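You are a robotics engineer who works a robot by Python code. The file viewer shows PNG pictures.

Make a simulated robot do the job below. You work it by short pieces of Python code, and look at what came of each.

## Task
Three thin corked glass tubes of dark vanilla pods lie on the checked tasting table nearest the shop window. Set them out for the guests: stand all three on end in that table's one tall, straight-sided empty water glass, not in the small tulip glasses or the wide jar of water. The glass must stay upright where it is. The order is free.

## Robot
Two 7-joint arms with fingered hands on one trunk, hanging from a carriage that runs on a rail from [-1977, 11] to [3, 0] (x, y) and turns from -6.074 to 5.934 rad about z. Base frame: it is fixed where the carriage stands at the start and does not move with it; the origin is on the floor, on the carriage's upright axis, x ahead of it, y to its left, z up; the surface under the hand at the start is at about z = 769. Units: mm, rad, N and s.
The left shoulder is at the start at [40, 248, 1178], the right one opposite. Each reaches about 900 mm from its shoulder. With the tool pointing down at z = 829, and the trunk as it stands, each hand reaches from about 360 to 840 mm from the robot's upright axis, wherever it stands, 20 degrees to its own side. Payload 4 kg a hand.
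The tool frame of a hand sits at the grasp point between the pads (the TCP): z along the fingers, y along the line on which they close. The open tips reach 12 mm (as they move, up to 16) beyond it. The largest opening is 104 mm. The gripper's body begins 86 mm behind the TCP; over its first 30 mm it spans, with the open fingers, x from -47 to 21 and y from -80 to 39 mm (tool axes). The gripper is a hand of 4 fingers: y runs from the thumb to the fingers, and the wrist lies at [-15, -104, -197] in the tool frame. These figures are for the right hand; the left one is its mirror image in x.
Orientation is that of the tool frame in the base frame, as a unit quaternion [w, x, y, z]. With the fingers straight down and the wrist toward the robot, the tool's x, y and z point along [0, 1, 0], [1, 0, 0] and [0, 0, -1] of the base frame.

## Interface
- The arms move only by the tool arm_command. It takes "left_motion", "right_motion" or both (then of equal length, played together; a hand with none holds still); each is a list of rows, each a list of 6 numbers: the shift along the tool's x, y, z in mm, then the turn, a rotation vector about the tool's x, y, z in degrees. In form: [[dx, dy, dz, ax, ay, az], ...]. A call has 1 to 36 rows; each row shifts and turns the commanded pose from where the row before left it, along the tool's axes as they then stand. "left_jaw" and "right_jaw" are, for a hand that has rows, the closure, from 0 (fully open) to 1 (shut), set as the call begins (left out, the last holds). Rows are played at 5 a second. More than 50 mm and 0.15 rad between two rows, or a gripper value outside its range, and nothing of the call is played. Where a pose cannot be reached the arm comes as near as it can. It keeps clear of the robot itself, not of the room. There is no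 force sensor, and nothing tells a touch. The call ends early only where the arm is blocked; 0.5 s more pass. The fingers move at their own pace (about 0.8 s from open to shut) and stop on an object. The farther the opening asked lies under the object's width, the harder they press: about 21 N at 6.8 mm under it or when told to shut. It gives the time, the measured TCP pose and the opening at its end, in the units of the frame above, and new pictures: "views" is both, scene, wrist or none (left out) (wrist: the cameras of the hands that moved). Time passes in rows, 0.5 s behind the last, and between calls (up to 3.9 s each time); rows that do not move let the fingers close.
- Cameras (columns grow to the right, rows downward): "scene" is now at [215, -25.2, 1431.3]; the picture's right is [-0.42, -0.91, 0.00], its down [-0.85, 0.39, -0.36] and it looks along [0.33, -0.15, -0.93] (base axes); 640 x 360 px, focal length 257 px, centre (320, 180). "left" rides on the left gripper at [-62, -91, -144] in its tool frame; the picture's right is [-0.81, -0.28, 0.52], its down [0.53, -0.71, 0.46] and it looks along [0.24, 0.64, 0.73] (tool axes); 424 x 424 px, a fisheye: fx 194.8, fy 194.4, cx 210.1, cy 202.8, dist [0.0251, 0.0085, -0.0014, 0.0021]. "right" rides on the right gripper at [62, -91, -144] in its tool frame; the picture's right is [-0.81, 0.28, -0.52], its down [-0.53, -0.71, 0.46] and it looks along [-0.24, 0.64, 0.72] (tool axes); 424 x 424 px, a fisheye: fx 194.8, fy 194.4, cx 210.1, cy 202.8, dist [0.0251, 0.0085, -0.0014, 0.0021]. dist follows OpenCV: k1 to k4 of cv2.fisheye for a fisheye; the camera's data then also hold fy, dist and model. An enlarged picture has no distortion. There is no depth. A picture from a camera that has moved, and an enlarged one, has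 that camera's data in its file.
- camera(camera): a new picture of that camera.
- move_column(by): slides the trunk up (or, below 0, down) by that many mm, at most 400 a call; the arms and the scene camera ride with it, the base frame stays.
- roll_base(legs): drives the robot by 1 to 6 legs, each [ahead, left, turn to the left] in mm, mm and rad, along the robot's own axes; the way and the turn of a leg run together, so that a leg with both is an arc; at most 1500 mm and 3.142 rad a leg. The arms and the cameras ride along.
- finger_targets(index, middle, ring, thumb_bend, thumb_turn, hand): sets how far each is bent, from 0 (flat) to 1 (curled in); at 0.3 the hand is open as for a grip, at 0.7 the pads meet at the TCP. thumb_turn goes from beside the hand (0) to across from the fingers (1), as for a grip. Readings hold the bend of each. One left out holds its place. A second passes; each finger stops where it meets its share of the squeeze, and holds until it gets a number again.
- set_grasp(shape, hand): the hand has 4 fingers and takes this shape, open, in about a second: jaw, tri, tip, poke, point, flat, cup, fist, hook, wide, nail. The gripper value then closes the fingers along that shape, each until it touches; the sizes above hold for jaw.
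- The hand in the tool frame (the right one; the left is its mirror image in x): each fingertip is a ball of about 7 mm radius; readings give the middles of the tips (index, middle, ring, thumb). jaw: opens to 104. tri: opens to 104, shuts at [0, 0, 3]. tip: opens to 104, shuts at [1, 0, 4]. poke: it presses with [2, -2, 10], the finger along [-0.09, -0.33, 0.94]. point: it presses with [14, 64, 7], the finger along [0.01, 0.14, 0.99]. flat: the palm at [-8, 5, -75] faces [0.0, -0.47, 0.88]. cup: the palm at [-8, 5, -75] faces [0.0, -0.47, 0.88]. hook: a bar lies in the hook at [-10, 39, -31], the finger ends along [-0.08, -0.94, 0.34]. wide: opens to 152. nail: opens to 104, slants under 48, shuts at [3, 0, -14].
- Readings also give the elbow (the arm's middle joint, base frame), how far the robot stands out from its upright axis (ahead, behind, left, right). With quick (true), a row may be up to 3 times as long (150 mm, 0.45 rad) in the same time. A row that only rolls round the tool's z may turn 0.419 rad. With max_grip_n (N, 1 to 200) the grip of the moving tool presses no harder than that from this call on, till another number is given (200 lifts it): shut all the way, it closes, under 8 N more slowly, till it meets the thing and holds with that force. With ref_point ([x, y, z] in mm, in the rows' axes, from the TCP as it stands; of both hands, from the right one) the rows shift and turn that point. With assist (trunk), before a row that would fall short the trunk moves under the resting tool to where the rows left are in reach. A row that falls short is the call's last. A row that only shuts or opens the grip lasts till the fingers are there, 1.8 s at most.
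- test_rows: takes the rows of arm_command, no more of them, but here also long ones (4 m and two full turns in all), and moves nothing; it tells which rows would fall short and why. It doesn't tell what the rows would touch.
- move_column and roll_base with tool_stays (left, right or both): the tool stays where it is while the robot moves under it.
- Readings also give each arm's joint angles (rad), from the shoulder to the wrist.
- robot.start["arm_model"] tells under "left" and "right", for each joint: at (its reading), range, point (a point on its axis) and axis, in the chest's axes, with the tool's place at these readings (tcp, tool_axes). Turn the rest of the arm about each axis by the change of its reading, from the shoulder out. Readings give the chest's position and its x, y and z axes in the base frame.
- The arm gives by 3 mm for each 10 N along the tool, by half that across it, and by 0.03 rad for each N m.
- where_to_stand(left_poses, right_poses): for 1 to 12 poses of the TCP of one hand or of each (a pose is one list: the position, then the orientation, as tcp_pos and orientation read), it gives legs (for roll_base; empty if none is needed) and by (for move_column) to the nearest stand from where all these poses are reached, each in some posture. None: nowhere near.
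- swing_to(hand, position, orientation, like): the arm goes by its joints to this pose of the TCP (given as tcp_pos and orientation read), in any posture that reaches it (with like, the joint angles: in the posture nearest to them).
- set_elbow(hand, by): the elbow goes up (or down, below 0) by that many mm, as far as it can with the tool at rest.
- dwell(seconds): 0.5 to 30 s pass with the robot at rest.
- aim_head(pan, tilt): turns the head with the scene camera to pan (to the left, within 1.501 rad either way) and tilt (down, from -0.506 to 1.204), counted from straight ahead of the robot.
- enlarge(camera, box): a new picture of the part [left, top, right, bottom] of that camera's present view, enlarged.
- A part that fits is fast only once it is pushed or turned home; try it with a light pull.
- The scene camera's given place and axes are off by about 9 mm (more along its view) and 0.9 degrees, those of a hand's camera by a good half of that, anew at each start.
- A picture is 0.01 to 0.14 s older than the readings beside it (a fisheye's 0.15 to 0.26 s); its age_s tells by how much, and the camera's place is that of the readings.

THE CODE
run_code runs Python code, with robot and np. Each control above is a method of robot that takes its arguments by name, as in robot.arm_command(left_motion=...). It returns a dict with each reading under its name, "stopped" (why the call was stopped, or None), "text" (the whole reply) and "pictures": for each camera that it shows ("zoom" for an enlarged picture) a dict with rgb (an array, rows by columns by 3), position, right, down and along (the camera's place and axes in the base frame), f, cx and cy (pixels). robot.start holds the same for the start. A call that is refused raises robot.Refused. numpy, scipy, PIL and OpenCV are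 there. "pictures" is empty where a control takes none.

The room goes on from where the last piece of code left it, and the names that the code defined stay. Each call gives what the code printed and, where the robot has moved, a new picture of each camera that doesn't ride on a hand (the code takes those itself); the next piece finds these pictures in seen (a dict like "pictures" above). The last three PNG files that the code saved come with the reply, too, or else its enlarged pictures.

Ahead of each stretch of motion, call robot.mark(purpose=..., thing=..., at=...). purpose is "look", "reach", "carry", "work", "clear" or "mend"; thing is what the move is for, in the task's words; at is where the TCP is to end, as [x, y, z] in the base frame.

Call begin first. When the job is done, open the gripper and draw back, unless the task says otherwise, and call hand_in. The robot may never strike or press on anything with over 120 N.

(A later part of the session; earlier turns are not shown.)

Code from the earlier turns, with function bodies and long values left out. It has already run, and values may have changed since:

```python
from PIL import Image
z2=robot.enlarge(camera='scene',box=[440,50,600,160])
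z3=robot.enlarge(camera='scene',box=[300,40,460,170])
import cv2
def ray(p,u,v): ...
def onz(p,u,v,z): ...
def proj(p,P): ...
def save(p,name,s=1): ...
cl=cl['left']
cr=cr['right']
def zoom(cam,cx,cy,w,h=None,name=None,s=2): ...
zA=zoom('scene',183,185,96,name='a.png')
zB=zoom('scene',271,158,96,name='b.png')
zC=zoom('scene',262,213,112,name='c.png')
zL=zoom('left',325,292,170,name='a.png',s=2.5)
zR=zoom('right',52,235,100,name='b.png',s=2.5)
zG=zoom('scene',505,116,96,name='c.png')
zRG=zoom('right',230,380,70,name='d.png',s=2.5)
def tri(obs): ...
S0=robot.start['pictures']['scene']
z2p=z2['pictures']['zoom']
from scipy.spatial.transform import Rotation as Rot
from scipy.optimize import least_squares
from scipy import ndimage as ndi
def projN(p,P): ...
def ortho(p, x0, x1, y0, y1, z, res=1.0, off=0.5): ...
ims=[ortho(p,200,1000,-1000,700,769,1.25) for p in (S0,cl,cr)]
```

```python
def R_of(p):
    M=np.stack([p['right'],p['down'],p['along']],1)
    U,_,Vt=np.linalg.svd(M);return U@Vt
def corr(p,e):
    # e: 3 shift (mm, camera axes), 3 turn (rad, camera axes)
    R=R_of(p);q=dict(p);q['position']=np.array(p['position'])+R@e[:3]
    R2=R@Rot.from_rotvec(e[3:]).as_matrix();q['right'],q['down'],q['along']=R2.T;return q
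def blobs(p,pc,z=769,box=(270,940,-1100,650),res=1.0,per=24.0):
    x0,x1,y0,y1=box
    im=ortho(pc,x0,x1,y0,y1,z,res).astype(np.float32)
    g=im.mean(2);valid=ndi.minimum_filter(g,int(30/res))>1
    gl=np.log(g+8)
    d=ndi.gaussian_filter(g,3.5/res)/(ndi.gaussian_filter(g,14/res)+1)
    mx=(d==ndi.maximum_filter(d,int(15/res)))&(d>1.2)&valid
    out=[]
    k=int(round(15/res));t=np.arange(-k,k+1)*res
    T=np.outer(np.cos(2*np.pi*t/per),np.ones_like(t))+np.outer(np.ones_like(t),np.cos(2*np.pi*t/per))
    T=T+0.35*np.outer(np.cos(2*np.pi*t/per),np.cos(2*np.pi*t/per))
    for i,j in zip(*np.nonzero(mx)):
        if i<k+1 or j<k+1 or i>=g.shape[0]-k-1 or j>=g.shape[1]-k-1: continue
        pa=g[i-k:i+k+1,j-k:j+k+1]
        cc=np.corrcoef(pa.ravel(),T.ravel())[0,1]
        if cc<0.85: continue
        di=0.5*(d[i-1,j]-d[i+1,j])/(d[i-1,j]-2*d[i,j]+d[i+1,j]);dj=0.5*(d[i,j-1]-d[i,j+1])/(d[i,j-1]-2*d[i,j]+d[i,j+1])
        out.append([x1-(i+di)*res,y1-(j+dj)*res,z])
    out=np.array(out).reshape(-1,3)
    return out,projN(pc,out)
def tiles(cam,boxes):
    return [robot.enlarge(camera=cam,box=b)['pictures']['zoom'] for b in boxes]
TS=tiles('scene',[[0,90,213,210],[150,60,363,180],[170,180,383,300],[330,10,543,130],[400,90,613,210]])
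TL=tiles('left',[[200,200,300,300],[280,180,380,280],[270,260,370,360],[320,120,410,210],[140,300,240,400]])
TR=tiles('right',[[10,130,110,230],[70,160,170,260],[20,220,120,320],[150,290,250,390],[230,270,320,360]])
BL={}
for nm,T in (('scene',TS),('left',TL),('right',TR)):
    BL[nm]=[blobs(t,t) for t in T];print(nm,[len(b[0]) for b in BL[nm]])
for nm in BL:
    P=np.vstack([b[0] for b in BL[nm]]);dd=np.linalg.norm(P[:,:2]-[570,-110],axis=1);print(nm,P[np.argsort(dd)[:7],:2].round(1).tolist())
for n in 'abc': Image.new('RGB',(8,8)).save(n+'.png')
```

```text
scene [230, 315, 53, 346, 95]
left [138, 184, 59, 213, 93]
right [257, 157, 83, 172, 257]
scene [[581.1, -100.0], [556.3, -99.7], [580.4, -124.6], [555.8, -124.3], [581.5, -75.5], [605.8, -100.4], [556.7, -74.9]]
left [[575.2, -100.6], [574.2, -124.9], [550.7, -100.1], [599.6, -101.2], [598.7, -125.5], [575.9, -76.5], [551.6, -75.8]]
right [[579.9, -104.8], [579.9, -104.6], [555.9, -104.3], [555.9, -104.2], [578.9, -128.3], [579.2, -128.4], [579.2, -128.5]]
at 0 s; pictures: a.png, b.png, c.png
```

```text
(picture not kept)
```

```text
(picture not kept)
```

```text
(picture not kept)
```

```python
import os
for n in 'abc': os.remove(n+'.png')
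def index_grid(P,seed,per=24.4):
    P=P[:,:2];s=P[np.argmin(np.linalg.norm(P-seed,axis=1))]
    D=P-s;r=np.linalg.norm(D,axis=1)
    G=D/per
    for rad in (60,100,150,220,300,400,520,700,900,1300):
        I=np.round(G);ok=(r<rad)&(np.abs(G-I).max(1)<0.2)
        F=np.c_[np.ones(len(D)),D/300] if rad<200 else np.c_[np.ones(len(D)),D/300,(D/300)**2,D[:,0]*D[:,1]/9e4]
        c=np.linalg.lstsq(F[ok],I[ok],rcond=None)[0];G=F@c
    I=np.round(G);return I,np.abs(G-I).max(1)<0.12
OBS=[]  # each: cam, pose id, tile, idx, uv
for nm,T,seed in (('scene',TS,[581,-100]),('left',TL,[575,-100.6]),('right',TR,[580,-104.7])):
    P=np.vstack([b[0] for b in BL[nm]]);I,ok=index_grid(P,np.array(seed));k=0
    print(nm,ok.sum(),len(ok))
    for t,b in zip(T,BL[nm]):
        n=len(b[0]);o=ok[k:k+n];OBS.append((nm,nm+'0',{a:v for a,v in t.items() if a!='rgb'},I[k:k+n][o],b[1][o]));k+=n
def gridP(g,I):
    c,s=np.cos(g[3]),np.sin(g[3]);a=I[:,0]*g[4];b=I[:,1]*g[5]
    return np.stack([g[0]+c*a-s*b,g[1]+s*a+c*b,np.full(len(I),g[2])],1)
CAL={'g':np.array([579,-102,769,0,24.4,24.4]),'scene':np.zeros(6),'left':np.zeros(6),'right':np.zeros(6)}
EXTRA=[]
def solve(verbose=True,maxn=60):
    ids=sorted(set(o[1] for o in OBS));n=len(ids)
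    rs=np.random.RandomState(0)
    sub=[(o[0],o[1],o[2],o[3][k],o[4][k]) for o in OBS if len(o[3]) for k in [rs.permutation(len(o[3]))[:maxn]]]
    def unpack(x):
        return x[:6],{'scene':x[6:12],'left':x[12:18],'right':x[18:24]},{i:x[24+6*k:30+6*k] for k,i in enumerate(ids)}
    def res(x,split=False):
        g,E,N=unpack(x);R=[]
        for cam,i,t,I,uv in sub:
            pc=corr(t,E[cam]+N[i]);P=gridP(g,I)
            dist=np.linalg.norm(P-pc['position'],axis=1)
            cosv=((P-pc['position'])@pc['along'])/dist
            R.append(((projN(pc,P)-uv)*(dist*cosv**1.5/t['f'])[:,None]).ravel()/0.5)
        if split: return R
        R.append(E['scene']/np.array([5,5,8,.009,.009,.009]))
        for c in('left','right'):R.append(E[c]/np.array([3,3,4,.005,.005,.005]))
        for i in ids:R.append(N[i]/np.array([.6,.6,.6,.002,.002,.002]))
        R.append([(g[2]-769)/3])
        for f in EXTRA: R.append(f(E,N))
        return np.concatenate(R)
    x0=np.concatenate([CAL['g'],CAL['scene'],CAL['left'],CAL['right']]+[CAL.get(i,np.zeros(6)) for i in ids])
    s=least_squares(res,x0,x_scale='jac',loss='soft_l1',f_scale=2.0)
    g,E,N=unpack(s.x);CAL['g']=g;CAL.update(E);CAL.update(N)
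    if verbose:
        C=np.linalg.inv(s.jac.T@s.jac);sd=np.sqrt(np.diag(C))
        print('g',g.round(3),'sd',sd[:6].round(3))
        for k,c in enumerate(E):print(c,E[c][:3].round(1),np.degrees(E[c][3:]).round(2),'sd',sd[6+6*k:9+6*k].round(1))
        for i in ids:print(' ',i,N[i][:3].round(1),np.degrees(N[i][3:]).round(2))
        print('rms mm',[round(float(np.sqrt(np.mean(r**2))*.5),2) for r in res(s.x,True)])
solve()
```

```text
scene 1037 1039
left 673 687
right 925 926
g [ 4.529770e+02 -1.125500e+02  1.130254e+03 -2.800000e-02  4.865000e+00
  4.865000e+00] sd [3.754e+00 3.314e+00 8.486e+00 4.000e-03 4.230e-01 4.220e-01]
scene [  -2.6 -107.4  224.7] [-0.29 -0.24  0.36] sd [3.1 3.7 5.7]
left [208.1   1.3  -3. ] [-0.06  0.11 -0.09] sd [5.6 2.9 3.1]
right [-128.8   -1.3    0.4] [ 0.1  -0.26  0.22] sd [4.4 2.7 3.1]
  left0 [ 0.2  0.1 -0.1] [-0.01  0.02 -0.01]
  right0 [-0.2 -0.1  0. ] [ 0.02 -0.04  0.03]
  scene0 [-0.  -0.1  0.1] [-0.01 -0.01  0.02]
rms mm [0.14, 0.15, 0.11, 0.13, 0.09, 0.11, 0.13, 0.15, 0.2, 0.2, 0.11, 0.16, 0.14, 0.13, 0.14]
at 0 s; pictures: none, as the robot has not moved
```

```python
G0=np.array([579,-102,769,0,24.4,24.4])
CAL={'g':G0.copy(),'scene':np.zeros(6),'left':np.zeros(6),'right':np.zeros(6)}
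def solve(verbose=True,maxn=60):
    ids=sorted(set(o[1] for o in OBS));n=len(ids)
    rs=np.random.RandomState(0)
    sub=[]
    for o in OBS:
        if len(o[3])==0: continue
        k=rs.permutation(len(o[3]))[:maxn];P=gridP(G0,o[3][k]);t=o[2]
        dist=np.linalg.norm(P-t['position'],axis=1);cosv=((P-t['position'])@t['along'])/dist
        w=dist*(cosv**1.5 if t.get('model')!='fisheye' else 1)/t['f']
        sub.append((o[0],o[1],t,o[3][k],o[4][k],w))
    def unpack(x):
        return x[:6],{'scene':x[6:12],'left':x[12:18],'right':x[18:24]},{i:x[24+6*k:30+6*k] for k,i in enumerate(ids)}
    def res(x,split=False):
        g,E,N=unpack(x);R=[]
        for cam,i,t,I,uv,w in sub:
            pc=corr(t,E[cam]+N[i]);P=gridP(g,I)
            R.append(((projN(pc,P)-uv)*w[:,None]).ravel()/0.7)
        if split: return R
        R.append(E['scene']/np.array([5,5,8,.009,.009,.009]))
        for c in('left','right'):R.append(E[c]/np.array([3,3,4,.005,.005,.005]))
        for i in ids:R.append(N[i]/np.array([.6,.6,.6,.002,.002,.002]))
        R.append([(g[2]-769)/3])
        for f in EXTRA: R.append(f(E,N))
        return np.concatenate(R)
    x0=np.concatenate([CAL['g'],CAL['scene'],CAL['left'],CAL['right']]+[CAL.get(i,np.zeros(6)) for i in ids])
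    s=least_squares(res,x0,x_scale='jac')
    g,E,N=unpack(s.x);CAL['g']=g;CAL.update(E);CAL.update(N)
    if verbose:
        C=np.linalg.inv(s.jac.T@s.jac);sd=np.sqrt(np.diag(C))
        print('g',g.round(3),'sd',sd[:6].round(3))
        for k,c in enumerate(E):print(c,E[c][:3].round(1),np.degrees(E[c][3:]).round(2),'sd',sd[6+6*k:9+6*k].round(1))
        for i in ids:print(' ',i,N[i][:3].round(1),np.degrees(N[i][3:]).round(2))
        print('rms mm',[round(float(np.sqrt(np.mean(r**2))*.7),2) for r in res(s.x,True)])
np.set_printoptions(suppress=True,linewidth=160)
solve()
def C(p,cam,i=None): return corr(p,CAL[cam]+(CAL[i] if i else 0))
def report():
    s=lambda z:C(z,'scene','scene0');l=lambda z:C(z,'left','left0');r=lambda z:C(z,'right','right0')
    print('board',tri([(s(zB),1030/2,575/2),(r(zR),638/2.5,622/2.5),(l(zL),615/2.5,236/2.5)]))
    print('sheet2',tri([(s(S0),806/2.5,397/2.5),(r(zR),851/2.5,661/2.5),(l(zL),700/2.5,172/2.5)]))
    print('corkB',tri([(s(zB),828/2,600/2),(r(zR),568/2.5,552/2.5),(l(zL),541/2.5,239/2.5)]))
    print('corkC',tri([(s(zC),533/2,62/2),(r(zR),293/2.5,437/2.5),(l(zL),422/2.5,286/2.5)]))
    print('botA',tri([(s(zA),1052/2,279/2),(r(zR),295/2.5,199/2.5),(l(zL),257/2.5,233/2.5)]))
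    print('corkA',tri([(s(zA),252/2,432/2),(l(zL),101/2.5,261/2.5)]))
    print('rim',tri([(s(zG),853/2,171/2),(r(zRG),616/2.5,536/2.5)]))
    print('sheet3',tri([(s(z2p),281,122),(r(zRG),697/2.5,106/2.5)]),tri([(s(z2p),437,297),(r(zRG),650/2.5,893/2.5)]))
report()
```

```text
g [576.971 -98.86  769.047  -0.028  24.246  24.244] sd [2.306 2.066 2.761 0.003 0.137 0.137]
scene [ 1.5 -1.5 12.8] [-0.3  -0.25  0.33] sd [2.3 2.2 2.9]
left [-0.7  0.9  5.2] [-0.09  0.09 -0.11] sd [2.4 2.  2.3]
right [ 1.9  0.4 -6.9] [ 0.13 -0.27  0.2 ] sd [2.3 2.  2.4]
  left0 [-0.   0.   0.1] [-0.01  0.01 -0.02]
  right0 [ 0.1  0.  -0.2] [ 0.02 -0.04  0.03]
  scene0 [ 0.  -0.   0.1] [-0.01 -0.01  0.02]
rms mm [0.72, 0.74, 0.59, 0.67, 0.49, 0.57, 0.65, 0.77, 0.99, 0.99, 0.55, 0.76, 0.68, 0.69, 0.72]
board (array([481.4, -86.1, 779.1]), [1.2, 0.3, 1.3])
sheet2 (array([ 497.9, -159. ,  774.2]), [3.0, 0.5, 3.0])
corkB (array([493.8, -47.8, 779.6]), [0.3, 0.4, 0.6])
corkC (array([493.2,  40.7, 795.7]), [1.4, 0.3, 1.6])
botA (array([568.4, 128.8, 777.3]), [0.6, 0.7, 0.2])
corkA (array([599.3, 278.7, 784.2]), [0.0, 0.0])
rim (array([ 377.3, -628.3,  909.2]), [0.6, 0.6])
sheet3 (array([ 481.1, -792.7,  768.8]), [0.0, 0.0]) (array([ 272.3, -789.1,  770. ]), [0.4, 0.4])
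at 0 s; pictures: none, as the robot has not moved
```

```python
s_=lambda z:C(z,'scene','scene0');l_=lambda z:C(z,'left','left0');r_=lambda z:C(z,'right','right0')
def fitrim(obs,x0):
    def res(x):
        R=[]
        for p,pts in obs:
            for u,v in pts: R.append(np.linalg.norm(onz(p,u,v,x[2])[:2]-x[:2])-x[3])
        return R
    s=least_squares(res,x0);return s.x,np.abs(s.fun).max()
rimS=[(u/2,v/2) for u,v in [(692,140),(745,241),(860,296),(950,292),(1015,200),(960,102),(810,44),(760,54)]]
rimR=[(u/2.5,v/2.5) for u,v in [(543,530),(560,432),(612,383),(644,396),(687,530),(675,620),(613,690),(570,660)]]
print(fitrim([(s_(zG),rimS),(r_(zRG),rimR)],[377,-628,909,28]))
zLC=zoom('left',356,315,70,name='a.png',s=2.5)
zLA=zoom('left',272,290,70,name='b.png',s=2.5)
zRC=zoom('right',30,250,60,name='c.png',s=2.5)
```

```text
(array([ 378.06389874, -631.07852525,  906.59472394,   27.96966536]), np.float64(0.8600298194915617))
at 0 s; pictures: a.png, b.png, c.png
```

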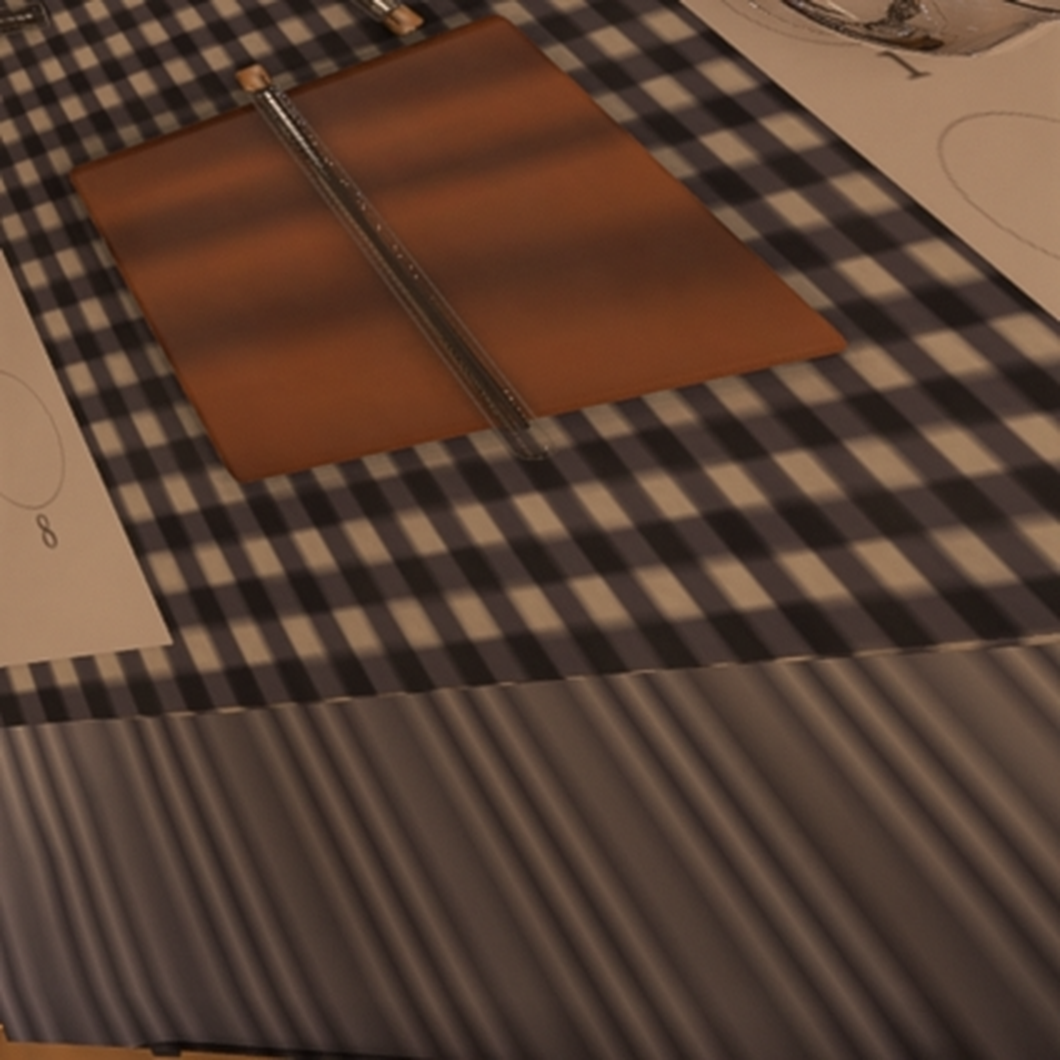

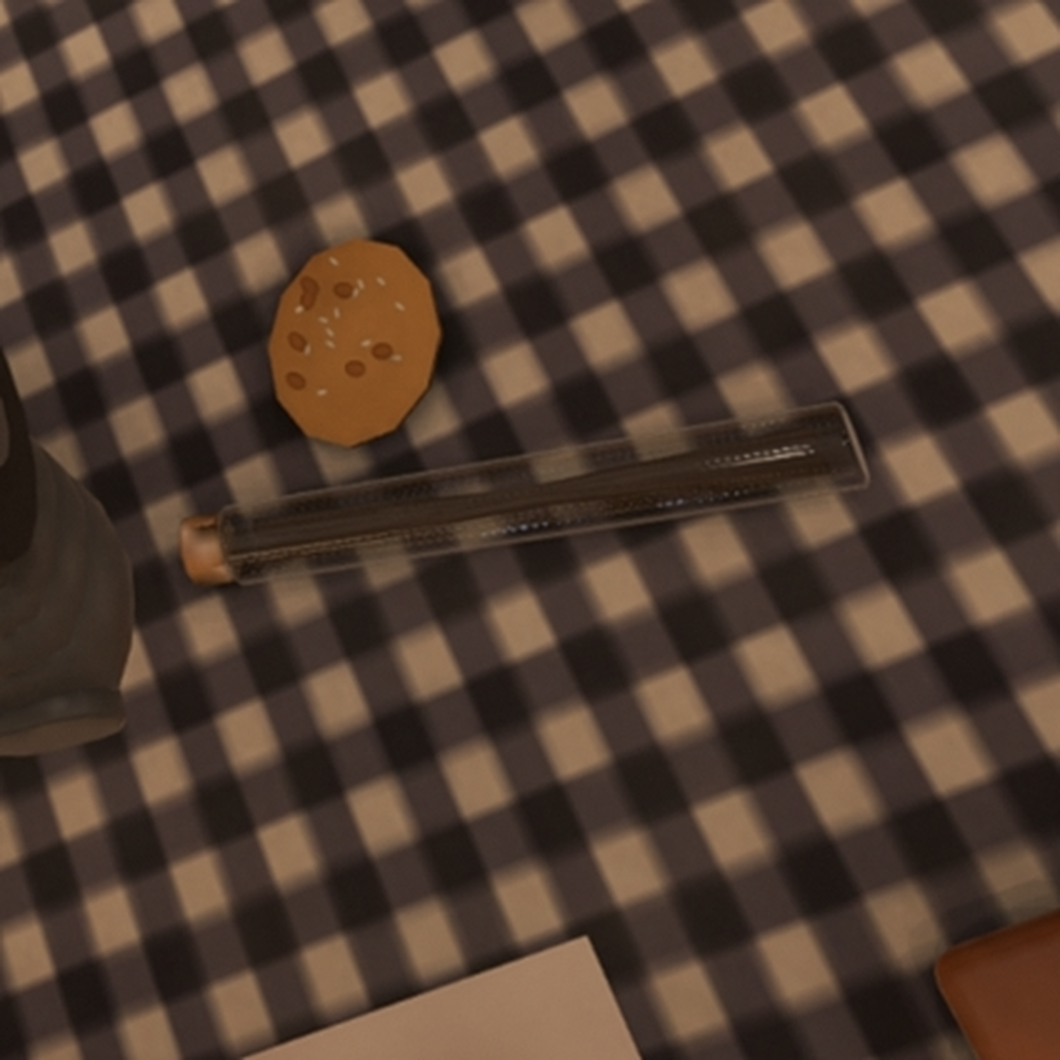

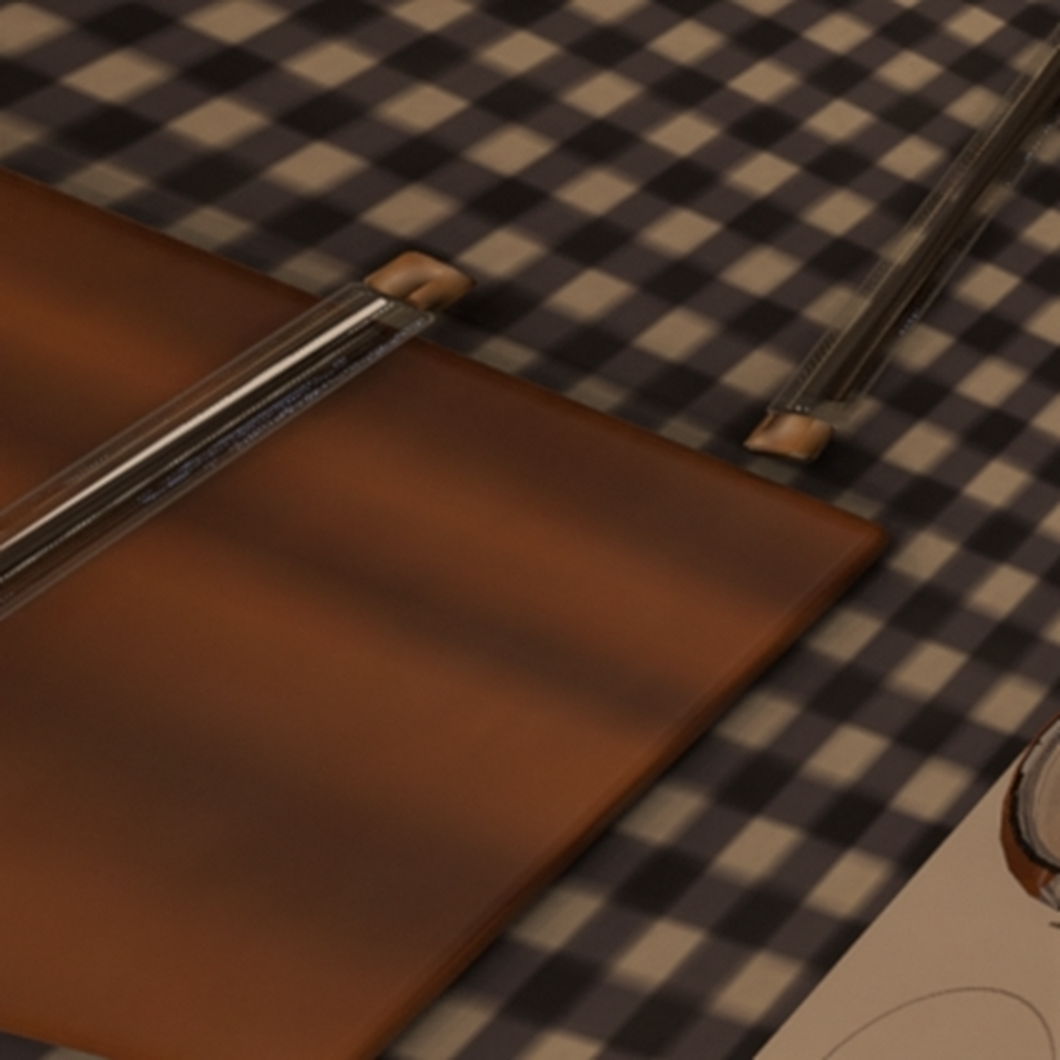

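```python
def fitcyl(obs,P0,Q0,r0=8.2,level=True,fixr=False):
    P0=np.array(P0,float);Q0=np.array(Q0,float);u=(P0-Q0)/np.linalg.norm(P0-Q0)
    a=np.cross(u,[0,0,1.]) if abs(u[2])<.8 else np.cross(u,[1.,0,0]);a/=np.linalg.norm(a);b=np.cross(a,u)
    rays=[ray(p,*q) for p,pts in obs for q in pts]
    def mk(x): return P0+x[0]*a+x[1]*b,Q0+x[2]*a+x[3]*b
    def res(x):
        P,Q=mk(x);w=(P-Q)/np.linalg.norm(P-Q);R=[]
        for o,d in rays:
            n=np.cross(d,w);n/=np.linalg.norm(n);R.append(abs((P-o)@n)-x[4])
        if level:R.append((P[2]-Q[2])*3)
        if fixr:R.append((x[4]-r0)*5)
        return R
    s=least_squares(res,[0,0,0,0,r0]);P,Q=mk(s.x);return P,Q,s.x[4],s.fun
def sc(pts,k): return [(u/k,v/k) for u,v in pts]
def onaxis(p,u,v,P,Q):
    o,d=ray(p,u,v);w=(P-Q)/np.linalg.norm(P-Q)
    t=np.linalg.lstsq(np.c_[w,-d],o-P,rcond=None)[0];return P+t[0]*w
fa=fitcyl([(s_(zA),sc([(300,381),(1035,237),(320,466),(1055,321)],2)),(l_(zLA),sc([(230,506),(835,402),(240,584),(865,487)],2.5))],[603,288,778],[568,129,778])
fc=fitcyl([(s_(zC),sc([(508,100),(738,708),(580,78),(816,678)],2)),(r_(zRC),sc([(0,516),(352,284),(0,620),(432,316)],2.5)),(l_(zLC),sc([(248,97),(520,455),(277,88)],2.5))],[499,41,795],[337,44,795])
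fb=fitcyl([(s_(zB),sc([(372,105),(780,607),(440,68),(842,555)],2)),(r_(zRC),sc([(770,408),(845,420)],2.5))],[488,-49,778],[645,-10,778])
for f in (fa,fb,fc):print(f[0].round(1),f[1].round(1),round(f[2],2),np.round(f[3],1))
print('A ends',onaxis(l_(zLA),186/2.5,552/2.5,*fa[:2]),onaxis(l_(zLA),228/2.5,545/2.5,*fa[:2]),onaxis(l_(zLA),853/2.5,444/2.5,*fa[:2]),onaxis(s_(zA),1052/2,279/2,*fa[:2]))
print('B ends',onaxis(s_(zB),841/2,617/2,*fb[:2]),onaxis(s_(zB),406/2,86/2,*fb[:2]))
print('C ends',onaxis(s_(zC),524/2,46/2,*fc[:2]),onaxis(s_(zC),779/2,697/2,*fc[:2]))
for h in (779,785,787):print('board',h,onz(s_(zB),1030/2,574/2,h).round(1),onz(r_(zRC),885/2.5,530/2.5,h).round(1),onz(l_(zLC),500/2.5,18/2.5,h).round(1), onz(s_(zC),27/2,358/2,h).round(1))
zT=zoom('scene',125,225,200,name='a.png')
zT2=zoom('left',235,345,110,name='b.png',s=2.5)
zT3=zoom('right',120,295,130,name='c.png',s=2.5)
```

```text
[604.3 287.7 777. ] [568.3 128.9 777. ] 8.62 [-0.   0.1  0.1 -0.  -0.  -0.  -0.1  0.1 -0. ]
[488.1 -49.5 778.3] [645.  -10.  778.3] 8.19 [-0.1 -0.  -0.1 -0.   0.1  0.1  0. ]
[499.   40.8 793.4] [336.9  40.  793.4] 8.19 [-1.   0.6  1.  -0.1  0.1  0.2  0.2 -0.3  0.7 -0.6 -0.8 -0. ]
A ends [603.57798435 284.56746322 777.03275037] [601.08469658 273.56451898 777.03298435] [568.28774477 128.83071156 777.03606208] [568.22495789 128.55363143 777.03606797]
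B ends [489.88671811 -49.05199109 778.33803845] [642.63713928 -10.64591396 778.33779618]
C ends [499.72154437  40.82752289 793.37217632] [340.2922112   40.01355211 793.3841422 ]
board 779 [482.2 -87.2 779. ] [481.9 -86.1 779. ] [480.1 -85.9 779. ] [483.  167.4 779. ]
board 785 [479.7 -86.7 785. ] [481.7 -88.  785. ] [480.4 -83.9 785. ] [480.5 165.6 785. ]
board 787 [478.9 -86.5 787. ] [481.6 -88.6 787. ] [480.4 -83.3 787. ] [479.7 165.  787. ]
at 0 s; pictures: a.png, b.png, c.png
```

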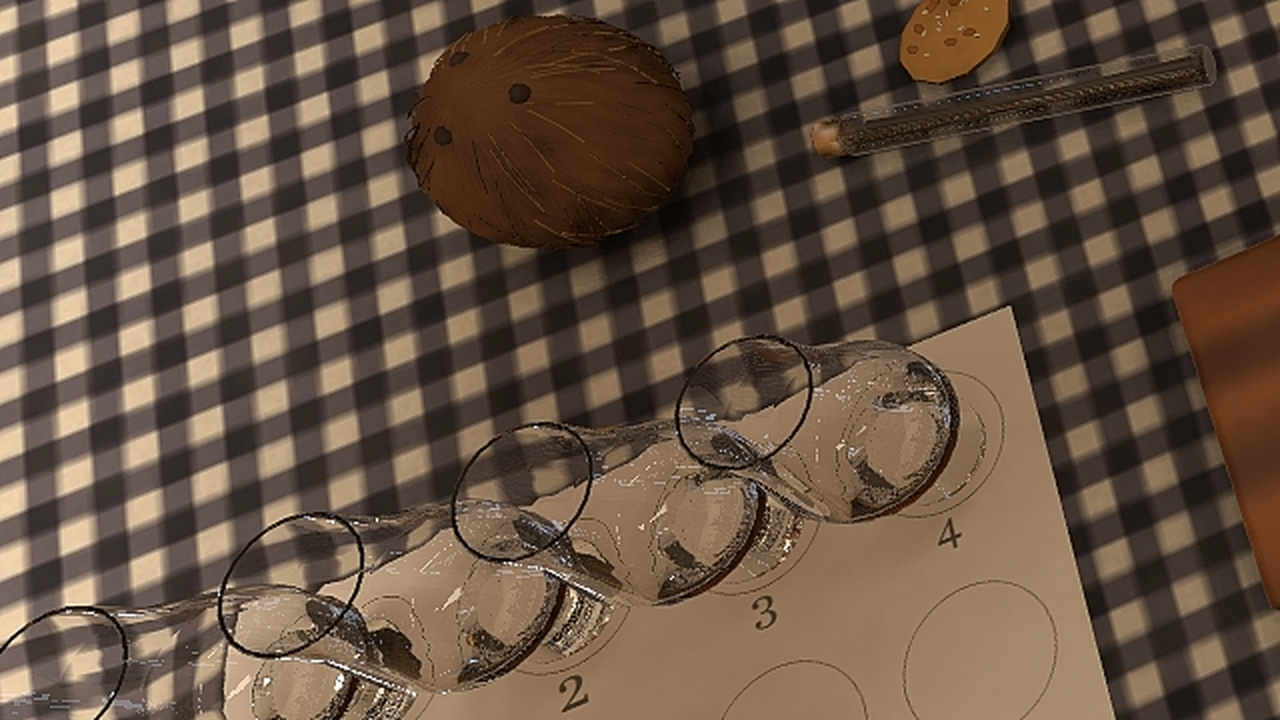

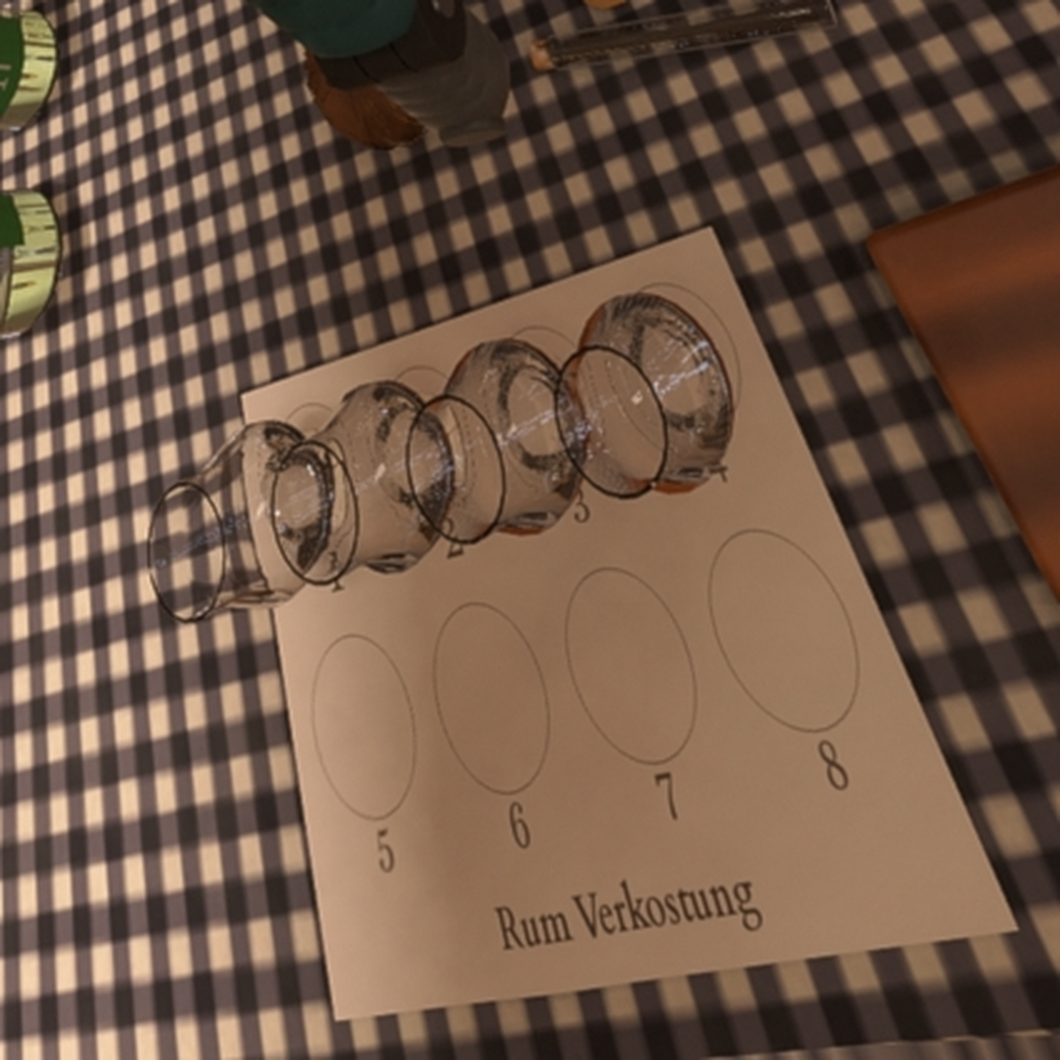

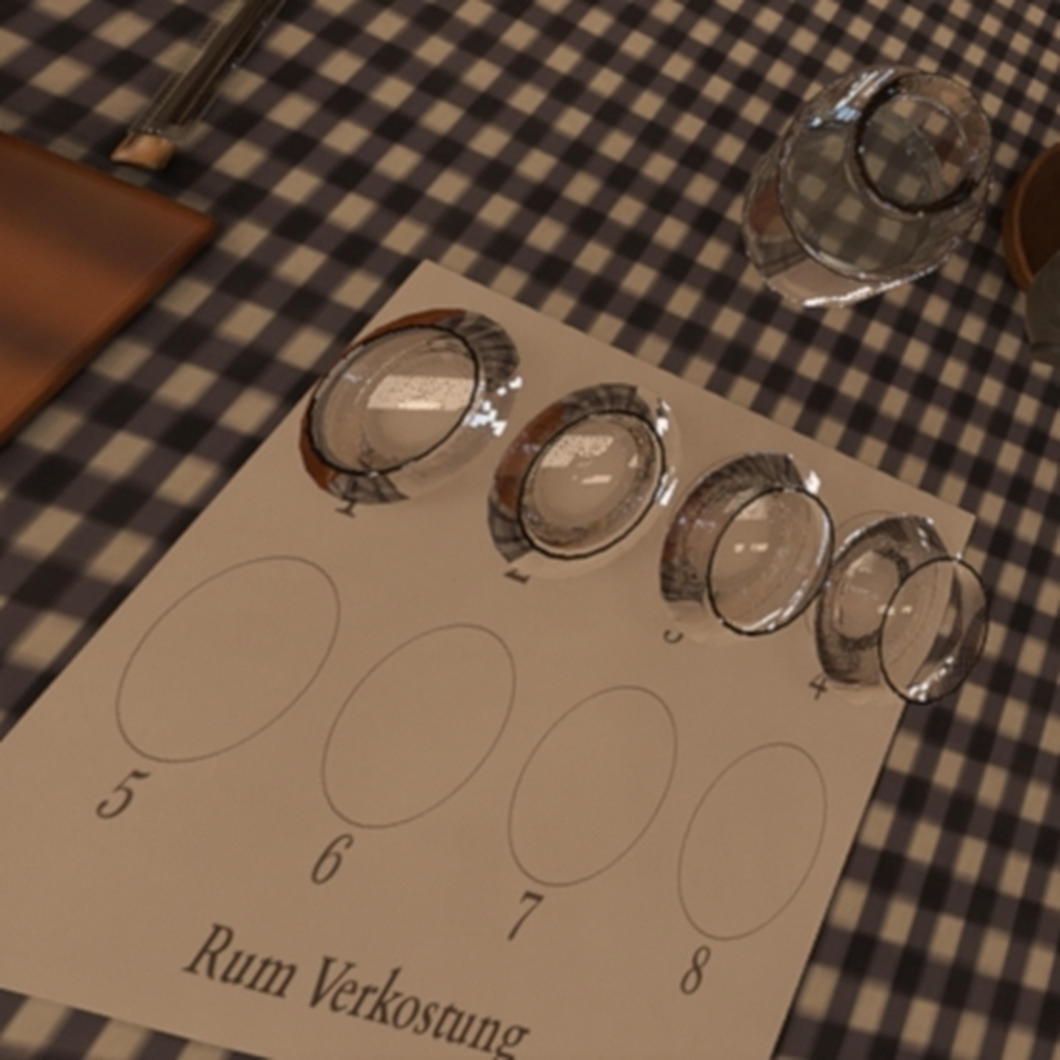

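```python
z3p=z3['pictures']['zoom']
print('tulipL4',tri([(s_(zT),744/2,401/2),(l_(zT2),611/2.5,421/2.5)]))
print('tulipL3',tri([(s_(zT),523/2,491/2),(l_(zT2),455/2.5,468/2.5)]))
print('tulipL2',tri([(s_(zT),291/2,585/2),(l_(zT2),314/2.5,512/2.5)]))
print('tulipM1',tri([(s_(z3p),224,305),(r_(zT3),392/2.5,398/2.5)]))
print('tulipM4',tri([(s_(z3p),441,222),(r_(zT3),933/2.5,630/2.5)]))
print('jar top',tri([(s_(z3p),272,97),(r_(zT3),925/2.5,140/2.5)]))
print('coconut',onz(s_(zT),550/2,131/2,769+45), 'r', 116/2/zT['f']*690)
print('biscuit',[onz(s_(zA),u/2,v/2,774).round(0) for u,v in[(408,268),(440,310),(495,317),(550,295),(637,175),(560,94)]])
AM=robot.start['arm_model']['right']
Q0=np.array(AM['at']);PT=np.array(AM['point']);AX=np.array(AM['axis']);AX/=np.linalg.norm(AX,axis=1)[:,None];RG=np.array(AM['range'])
T0p=np.array(AM['tcp']);U,_,Vt=np.linalg.svd(np.array(AM['tool_axes']).T);T0R=U@Vt
def fk(q,heading=0,chest=(0,0,1178)):
    R=np.eye(3);t=np.zeros(3);pts=[]
    for i in range(7):
        pts.append(R@PT[i]+t)
        Ri=Rot.from_rotvec(AX[i]*(q[i]-Q0[i])).as_matrix()
        t=t+R@(PT[i]-Ri@PT[i]);R=R@Ri
    H=Rot.from_euler('z',heading).as_matrix();c=np.array(chest,float)
    return H@(R@T0p+t)+c,H@R@T0R,np.array(pts)@H.T+c
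def ik(p,R,q0,heading=0,chest=(0,0,1178),w=0.02):
    mid=RG.mean(1);half=(RG[:,1]-RG[:,0])/2
    def res(q):
        a,B,_=fk(q,heading,chest)
        return np.r_[(a-p)/10,Rot.from_matrix(B@R.T).as_rotvec()*30,w*(q-q0),0.15*((q-mid)/half)**4]
    s=least_squares(res,np.clip(q0,RG[:,0]+1e-3,RG[:,1]-1e-3),bounds=(RG[:,0],RG[:,1]))
    a,B,pts=fk(s.x,heading,chest)
    return s.x,np.linalg.norm(a-p),np.min(np.minimum(s.x-RG[:,0],RG[:,1]-s.x)),pts
UP=np.array([0,0,1.])
def graspR(u,t,rev=False):
    u=np.array(u,float);u/=np.linalg.norm(u)
    z=-UP*np.cos(t)-u*np.sin(t);x=u*np.cos(t)-UP*np.sin(t)
    if rev:x=-x
    return np.stack([x,np.cross(z,x),z],1)
def placeR(psi,t,rev=False):
    h=np.array([np.cos(psi),np.sin(psi),0]);z=h*np.cos(t)-UP*np.sin(t);x=UP*np.cos(t)+h*np.sin(t)
    if rev:x=-x
    return np.stack([x,np.cross(z,x),z],1)
TUB={'A':(np.array([603.6,284.6,777.4]),np.array([568.2,128.7,777.4])),'B':(np.array([488.5,-49.4,777.6]),np.array([643.5,-10.4,777.6])),'C':(np.array([499.7,40.8,793.4]),np.array([339.8,40.,793.4]))}
t=np.radians(10)
for nm,(P,Q) in TUB.items():
    u=(P-Q)/np.linalg.norm(P-Q)
    for rev in(False,True):
        for hd in (0,0.35,0.6,0.8):
            q,e,m,pts=ik(P-u*16+[0,0,3],graspR(u,t,rev),Q0,hd);print(nm,rev,hd,q.round(2),round(e,1),round(m,2),pts[3].round(0))
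for psi in (-60,-40,-20,0,20,40):
    for hd in (0,0.35):
        q,e,m,pts=ik(np.array([378,-631,925.]),placeR(np.radians(psi),t),Q0,hd);print('pl',psi,hd,q.round(2),round(e,1),round(m,2),pts[3].round(0))
```

```text
tulipL4 (array([461.7, 274.8, 881.4]), [0.0, 0.0])
tulipL3 (array([463.3, 346.1, 879.7]), [0.0, 0.0])
tulipL2 (array([464.5, 417.2, 879.4]), [0.2, 0.2])
tulipM1 (array([ 451.2, -197.5,  881.7]), [0.2, 0.2])
tulipM4 (array([ 444. , -410.2,  879.9]), [0.3, 0.3])
jar top (array([ 592.6, -311.6,  931.2]), [0.4, 0.4])
coconut [630.22057811 361.51956356 814.        ] r 48.60925543544274
biscuit [array([627., 247., 774.]), array([615., 244., 774.]), array([609., 234., 774.]), array([609., 223., 774.]), array([628., 200., 774.]), array([653., 210., 774.])]
A False 0 [ 1.15 -0.4  -1.57  0.75 -2.64  1.31 -1.67] 71.1 0.0 [ 301.  -93. 1060.]
A False 0.35 [ 1.22 -0.4  -1.61  0.32 -2.46  1.34 -1.69] 3.8 0.0 [ 322.   18. 1079.]
A False 0.6 [ 1.4   0.11 -1.92  0.97 -2.13  1.46 -1.34] 0.0 0.52 [ 441.   -9. 1112.]
A False 0.8 [ 1.45  0.45 -1.95  1.28 -2.12  1.51 -1.18] 0.0 0.49 [ 498.   -8. 1129.]
A True 0 [ 1.7  -0.4  -2.57  0.75 -2.86 -1.15 -2.34] 152.6 0.0 [ 333. -106. 1189.]
A True 0.35 [ 1.48 -0.12 -2.57  0.48 -2.86 -1.38 -2.27] 87.9 0.0 [ 401.  -59. 1124.]
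A True 0.6 [ 1.26  0.02 -2.57  0.05 -2.86 -1.68 -2.22] 46.6 0.0 [ 416.   -3. 1055.]
A True 0.8 [ 1.22  0.2  -2.57  0.03 -2.86 -1.74 -2.22] 18.3 0.0 [ 445.   32. 1044.]
B False 0 [ 1.83  0.31 -2.57  1.6  -2.86 -0.36 -2.25] 9.3 0.0 [ 350. -332. 1232.]
B False 0.35 [ 1.83  0.91 -2.57  2.01 -2.31  0.12 -3.  ] 29.7 0.0 [ 406. -378. 1209.]
B False 0.6 [ 1.79  1.36 -2.57  2.15 -2.5   0.25 -3.  ] 45.3 0.0 [ 423. -392. 1171.]
B False 0.8 [-0.2   1.97 -0.76  2.19 -2.61 -0.14 -2.77] 0.0 0.23 [ 456. -327. 1279.]
B True 0 [ 1.52  0.1  -2.08  1.53 -1.96  1.63 -0.22] 0.0 0.38 [ 364. -255. 1147.]
B True 0.35 [ 1.56  0.54 -2.13  1.86 -1.96  1.67  0.01] 0.0 0.34 [ 446. -256. 1157.]
B True 0.6 [ 1.5   0.91 -2.11  2.07 -2.04  1.74  0.12] 0.0 0.27 [ 489. -257. 1147.]
B True 0.8 [ 1.33  1.24 -1.97  2.21 -2.14  1.79  0.16] 0.0 0.21 [ 507. -260. 1134.]
C False 0 [ 1.43 -0.25 -1.99  0.91 -1.56  1.84 -0.47] 0.0 0.15 [ 343. -142. 1123.]
C False 0.35 [ 1.58  0.24 -2.11  1.39 -1.38  1.71 -0.18] 0.0 0.3 [ 442. -156. 1166.]
C False 0.6 [ 1.58  0.62 -2.09  1.67 -1.42  1.7  -0.02] 0.0 0.31 [ 498. -162. 1166.]
C False 0.8 [ 1.54  0.95 -2.04  1.86 -1.5   1.72  0.08] 0.0 0.28 [ 530. -166. 1157.]
C True 0 [ 1.86  0.17 -2.48  1.77 -1.57  0.02 -3.  ] 42.9 0.0 [ 356. -283. 1248.]
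C True 0.35 [ 1.91  0.63 -2.57  1.96 -1.65  0.1  -3.  ] 27.7 0.0 [ 433. -296. 1245.]
C True 0.6 [ 1.92  1.1  -2.57  2.1  -1.8   0.27 -3.  ] 24.3 0.0 [ 466. -323. 1209.]
C True 0.8 [-0.72  2.21 -0.21  2.11 -2.35 -0.24 -2.32] 0.0 0.35 [ 497. -223. 1301.]
pl -60 0 [ 1.83  1.28 -2.57  1.92 -2.65  2.01  0.85] 10.1 0.0 [ 151. -555. 1181.]
pl -60 0.35 [-0.58  2.11 -0.69  2.11 -2.24  1.64  1.4 ] 0.0 0.37 [ 318. -455. 1290.]
pl -40 0 [-0.9   2.25 -0.2   2.11 -2.63  1.69  1.23] 0.0 0.23 [ 214. -505. 1279.]
pl -40 0.35 [-0.62  2.15 -0.88  2.23 -2.66  1.59  1.57] 0.0 0.2 [ 322. -449. 1295.]
pl -20 0 [-1.03  2.57 -0.47  2.17 -2.86  1.53  1.64] 2.5 0.0 [ 281. -437. 1290.]
pl -20 0.35 [-1.15  2.37 -0.82  2.23 -2.86  1.58  2.03] 4.6 0.0 [ 399. -378. 1246.]
pl 0 0 [-0.28 -0.04  0.96  2.1  -2.47  0.51 -2.11] 0.0 0.36 [ -34. -259.  861.]
pl 0 0.35 [-0.59 -0.15  1.32  2.1  -2.14  0.37 -2.13] 0.0 0.25 [ -47. -261.  903.]
pl 20 0 [-1.06  0.69  0.79  1.92 -2.19 -0.1  -1.59] 0.0 0.1 [-156. -471. 1043.]
pl 20 0.35 [-0.36 -0.02  1.59  1.88 -1.6   0.92 -2.77] 0.0 0.23 [  22. -282.  874.]
pl 40 0 [-0.19  0.3   1.13  1.65 -1.54  1.16 -2.89] 0.0 0.12 [  -4. -372.  880.]
pl 40 0.35 [-0.32  0.21  1.68  1.6  -1.47  1.35 -2.95] 0.0 0.05 [  61. -344.  883.]
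at 0 s; pictures: none, as the robot has not moved
```

```python
def fk_fast(q):
    R=np.eye(3);t=np.zeros(3);pts=[];axs=[]
    for i in range(7):
        pts.append(R@PT[i]+t);axs.append(R@AX[i])
        a=AX[i];th=q[i]-Q0[i];K=np.array([[0,-a[2],a[1]],[a[2],0,-a[0]],[-a[1],a[0],0]])
        Ri=np.eye(3)+np.sin(th)*K+(1-np.cos(th))*K@K
        t=t+R@(PT[i]-Ri@PT[i]);R=R@Ri
    p=R@T0p+t;pts=np.array(pts);axs=np.array(axs)
    J=np.vstack([np.cross(axs,p-pts).T/200,axs.T])
    return p,R@T0R,pts,J
def dls(q,p,R,n=40,null=None):
    q=q.copy()
    for k in range(n):
        a,B,pts,J=fk_fast(q);e=np.r_[(p-a)/200,Rot.from_matrix(R@B.T).as_rotvec()]
        if np.linalg.norm(e)<1e-4:break
        dq=J.T@np.linalg.solve(J@J.T+1e-4*np.eye(6),e);dq*=min(1,0.4/np.abs(dq).max());q+=dq
    return q,np.linalg.norm(e),pts
def family(p,R,heading=0,cz=1178,n=150):
    H=Rot.from_euler('z',heading).as_matrix();pl=H.T@(p-[0,0,cz]);Rl=H.T@R
    rs=np.random.RandomState(1);out=[]
    for k in range(n):
        q=RG[:,0]+rs.rand(7)*(RG[:,1]-RG[:,0]);q,e,pts=dls(q,pl,Rl)
        if e>1e-3:continue
        q=(q+np.pi)%(2*np.pi)-np.pi
        for fl in(0,1):
            qq=q.copy()
            if fl: qq[4]=(q[4]+2*np.pi)%(2*np.pi)-np.pi;qq[5]=-q[5];qq[6]=(q[6]+2*np.pi)%(2*np.pi)-np.pi
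            m=np.min(np.minimum(qq-RG[:,0],RG[:,1]-qq))
            if m>0:out.append((m,qq,H@pts[3]+[0,0,cz]))
    out.sort(key=lambda o:o[2][2]);return out
def show(nm,F,k=9):
    print(nm,len(F))
    for o in F[::max(1,len(F)//k)]:print('   ',round(o[0],2),o[1].round(2),o[2].round(0))
P,Q=TUB['B'];u=(P-Q)/np.linalg.norm(P-Q)
show('B',family(P-u*16+[0,0,3],graspR(u,t)),16)
P,Q=TUB['C'];u=(P-Q)/np.linalg.norm(P-Q)
show('C',family(P-u*16+[0,0,3],graspR(u,t)))
for psi in(-20,0,20): show('pl%d'%psi,family(np.array([378,-631,925.]),placeR(np.radians(psi),t)),14)
```

```text
B 100
    0.29 [ 0.35 -0.04 -0.22  1.58  0.7  -1.72 -1.47] [ 180. -230.  884.]
    0.4 [ 0.4   0.13 -0.39  1.58 -2.26  1.6   1.79] [ 193. -279.  892.]
    0.51 [ 0.47  0.26 -0.53  1.58  1.02 -1.5  -1.28] [ 206. -315.  906.]
    0.6 [ 0.53  0.35 -0.65  1.58 -2.01  1.4   1.91] [ 219. -342.  922.]
    0.68 [ 0.59  0.42 -0.76  1.58 -1.93  1.33  1.94] [ 229. -361.  938.]
    0.74 [ 0.65  0.47 -0.85  1.58 -1.86  1.26  1.97] [ 238. -375.  952.]
    0.78 [ 0.69  0.5  -0.9   1.58  1.32 -1.23 -1.16] [ 243. -381.  961.]
    0.92 [ 0.84  0.57 -1.12  1.58  1.46 -1.09 -1.14] [ 262. -401.  995.]
    0.94 [ 0.91  0.6  -1.22  1.58  1.52 -1.03 -1.13] [ 270. -408. 1011.]
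    0.94 [ 1.03  0.63 -1.38  1.58 -1.52  0.94  2.01] [ 283. -414. 1038.]
    0.87 [ 1.26  0.63 -1.7   1.58 -1.31  0.76  1.98] [ 305. -416. 1090.]
    0.81 [ 1.3   0.63 -1.75  1.58  1.88 -0.73 -1.18] [ 309. -414. 1099.]
    0.7 [ 1.39  0.61 -1.87  1.58 -1.17  0.67  1.93] [ 316. -410. 1118.]
    0.61 [ 1.45  0.59 -1.96  1.58 -1.08  0.62  1.89] [ 322. -406. 1133.]
    0.56 [ 1.49  0.58 -2.01  1.58 -1.02  0.59  1.86] [ 325. -402. 1142.]
    0.48 [ 1.55  0.55 -2.09  1.58 -0.93  0.56  1.81] [ 329. -396. 1156.]
    0.2 [ 1.73  0.43 -2.37  1.58 -0.44  0.43  1.5 ] [ 344. -363. 1205.]
C 32
    0.02 [ 1.27 -0.2  -1.7   0.91  1.24 -1.99  2.64] [ 336. -153. 1080.]
    0.04 [ 1.29 -0.21 -1.75  0.91  1.29 -1.97  2.65] [ 338. -152. 1087.]
    0.04 [ 1.3  -0.21 -1.75  0.91 -1.84  1.96 -0.49] [ 338. -152. 1088.]
    0.05 [ 1.3  -0.21 -1.76  0.91 -1.83  1.96 -0.49] [ 338. -152. 1090.]
    0.08 [ 1.33 -0.21 -1.82  0.91 -1.76  1.93 -0.48] [ 340. -150. 1098.]
    0.09 [ 1.34 -0.22 -1.83  0.91 -1.74  1.92 -0.48] [ 341. -149. 1100.]
    0.1 [ 1.36 -0.22 -1.87  0.91  1.44 -1.9   2.67] [ 341. -148. 1105.]
    0.13 [ 1.39 -0.23 -1.91  0.91 -1.65  1.88 -0.47] [ 342. -146. 1111.]
    0.15 [ 1.44 -0.25 -2.02  0.91  1.61 -1.82  2.67] [ 343. -140. 1126.]
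    0.14 [ 1.45 -0.26 -2.03  0.91 -1.51  1.82 -0.47] [ 343. -139. 1128.]
    0.08 [ 1.55 -0.32 -2.23  0.91 -1.29  1.71 -0.49] [ 340. -124. 1154.]
pl-20 126
    0.02 [-0.17 -0.2   0.84  2.17  2.84  0.5  -1.4 ] [   7. -206.  857.]
    0.04 [ 0.05 -0.36  1.02  2.17  0.03 -0.46  1.21] [  73. -159.  866.]
    0.34 [-0.53  0.22  0.59  2.17 -0.64 -0.75  2.54] [ -95. -335.  895.]
    0.34 [-0.72  0.51  0.51  2.17  2.47  0.94 -0.27] [-121. -419.  952.]
    0.02 [ 1.26 -0.38  2.08  2.17  0.67 -0.95 -0.39] [ 331. -152. 1068.]
    0.19 [ 1.52 -0.21  2.29  2.17 -2.51  1.12  2.49] [ 361. -204. 1141.]
    0.17 [ 1.58  1.88 -2.34  2.17  2.7   1.4   0.48] [ -36. -564. 1156.]
    0.12 [ 1.29  1.81 -2.1   2.17  2.74  1.44  0.57] [ -15. -570. 1178.]
    0.09 [ 1.06  1.79 -1.9   2.17  2.77  1.46  0.62] [  -2. -571. 1190.]
    0.06 [ 0.77  1.78 -1.65  2.17  2.8   1.48  0.68] [  13. -572. 1202.]
    0.03 [ 0.41  1.78 -1.33  2.17  2.84  1.5   0.74] [  31. -572. 1217.]
    0.34 [ 0.11  1.81 -1.07  2.17 -0.27 -1.52 -2.34] [  49. -570. 1230.]
    0.02 [ 1.88  0.21  2.54  2.17 -2.69  1.39  2.03] [ 347. -332. 1249.]
    0.34 [-0.54  2.02 -0.58  2.17 -0.11 -1.57 -2.07] [ 126. -548. 1272.]
pl0 178
    0.22 [-0.05 -0.18  1.12  2.1  -2.35  0.69 -2.45] [  39. -217.  854.]
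    0.37 [-0.31 -0.02  0.94  2.1  -2.49  0.49 -2.06] [ -42. -266.  863.]
    0.41 [-0.47  0.1   0.85  2.1   0.44 -0.4   1.45] [ -86. -304.  883.]
    0.09 [ 0.61 -0.31  1.63  2.1   0.74 -1.12  0.13] [ 222. -177.  917.]
    0.15 [ 0.94 -0.26  1.88  2.1   0.63 -1.31 -0.11] [ 294. -194.  981.]
    0.18 [ 1.18 -0.16  2.05  2.1  -2.63  1.43  2.83] [ 334. -224. 1040.]
    0.32 [ 1.31 -0.08  2.15  2.1   0.43 -1.5  -0.45] [ 350. -248. 1079.]
    0.17 [ 1.76  2.19 -2.39  2.1   2.34  0.78  0.46] [-123. -525. 1124.]
    0.23 [ 1.63  2.11 -2.33  2.1  -0.8  -0.85 -2.58] [-106. -538. 1149.]
    0.19 [ 1.72  0.26  2.38  2.1   0.1  -1.63 -0.92] [ 348. -352. 1202.]
    0.41 [ 0.92  1.93 -1.86  2.1  -0.75 -1.08 -2.3 ] [ -33. -563. 1223.]
    0.39 [ 0.11  1.93 -1.23  2.1   2.48  1.25  1.05] [  41. -562. 1266.]
    0.35 [-0.11  1.97 -1.08  2.1   2.51  1.3   1.12] [  65. -558. 1276.]
    0.1 [ 2.15  0.7   2.47  2.1  -0.28 -1.58 -1.46] [ 251. -472. 1286.]
    0.1 [-0.84  2.31 -0.69  2.1   2.76  1.53  1.53] [ 208. -502. 1295.]
pl20 198
    0.27 [-0.03  0.01  1.23  1.92 -1.94  1.02 -2.74] [  39. -280.  854.]
    0.33 [ 0.3  -0.07  1.46  1.92  1.01 -1.31  0.25] [ 140. -256.  868.]
    0.5 [-0.66  0.37  0.88  1.92  1.6  -0.37  0.58] [-124. -388.  933.]
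    0.21 [-0.94  0.6   0.8   1.92  2.53 -0.07 -0.11] [-155. -449. 1011.]
    0.05 [ 2.16  2.51 -2.34  1.92  0.06  0.06  2.39] [-156. -457. 1022.]
    0.09 [ 2.11  2.48 -2.35  1.92 -2.46 -0.08 -1.34] [-156. -465. 1034.]
    0.09 [-1.06  0.69  0.79  1.92 -2.17 -0.1  -1.61] [-156. -472. 1044.]
    0.05 [-1.11  0.72  0.79  1.92 -1.96 -0.14 -1.78] [-155. -479. 1056.]
    0.13 [ 1.4   0.23  2.17  1.92  0.07 -1.88 -0.63] [ 342. -347. 1107.]
    0.15 [ 1.63  0.4   2.27  1.92 -0.22 -1.86 -0.9 ] [ 330. -396. 1175.]
    0.23 [ 1.86  0.58  2.34  1.92 -0.48 -1.77 -1.15] [ 294. -446. 1231.]
    0.59 [ 0.38  1.94 -1.51  1.92  1.94  1.01  1.34] [   8. -562. 1262.]
    0.18 [-0.97  2.32 -0.8   1.92  2.39  1.59  1.74] [ 222. -500. 1277.]
    0.26 [ 2.33  0.91  2.31  1.92 -0.85 -1.5  -1.5 ] [ 185. -519. 1287.]
    0.46 [-0.56  2.11 -0.93  1.92 -0.97 -1.36 -1.6 ] [ 132. -540. 1291.]
at 0 s; pictures: none, as the robot has not moved
```

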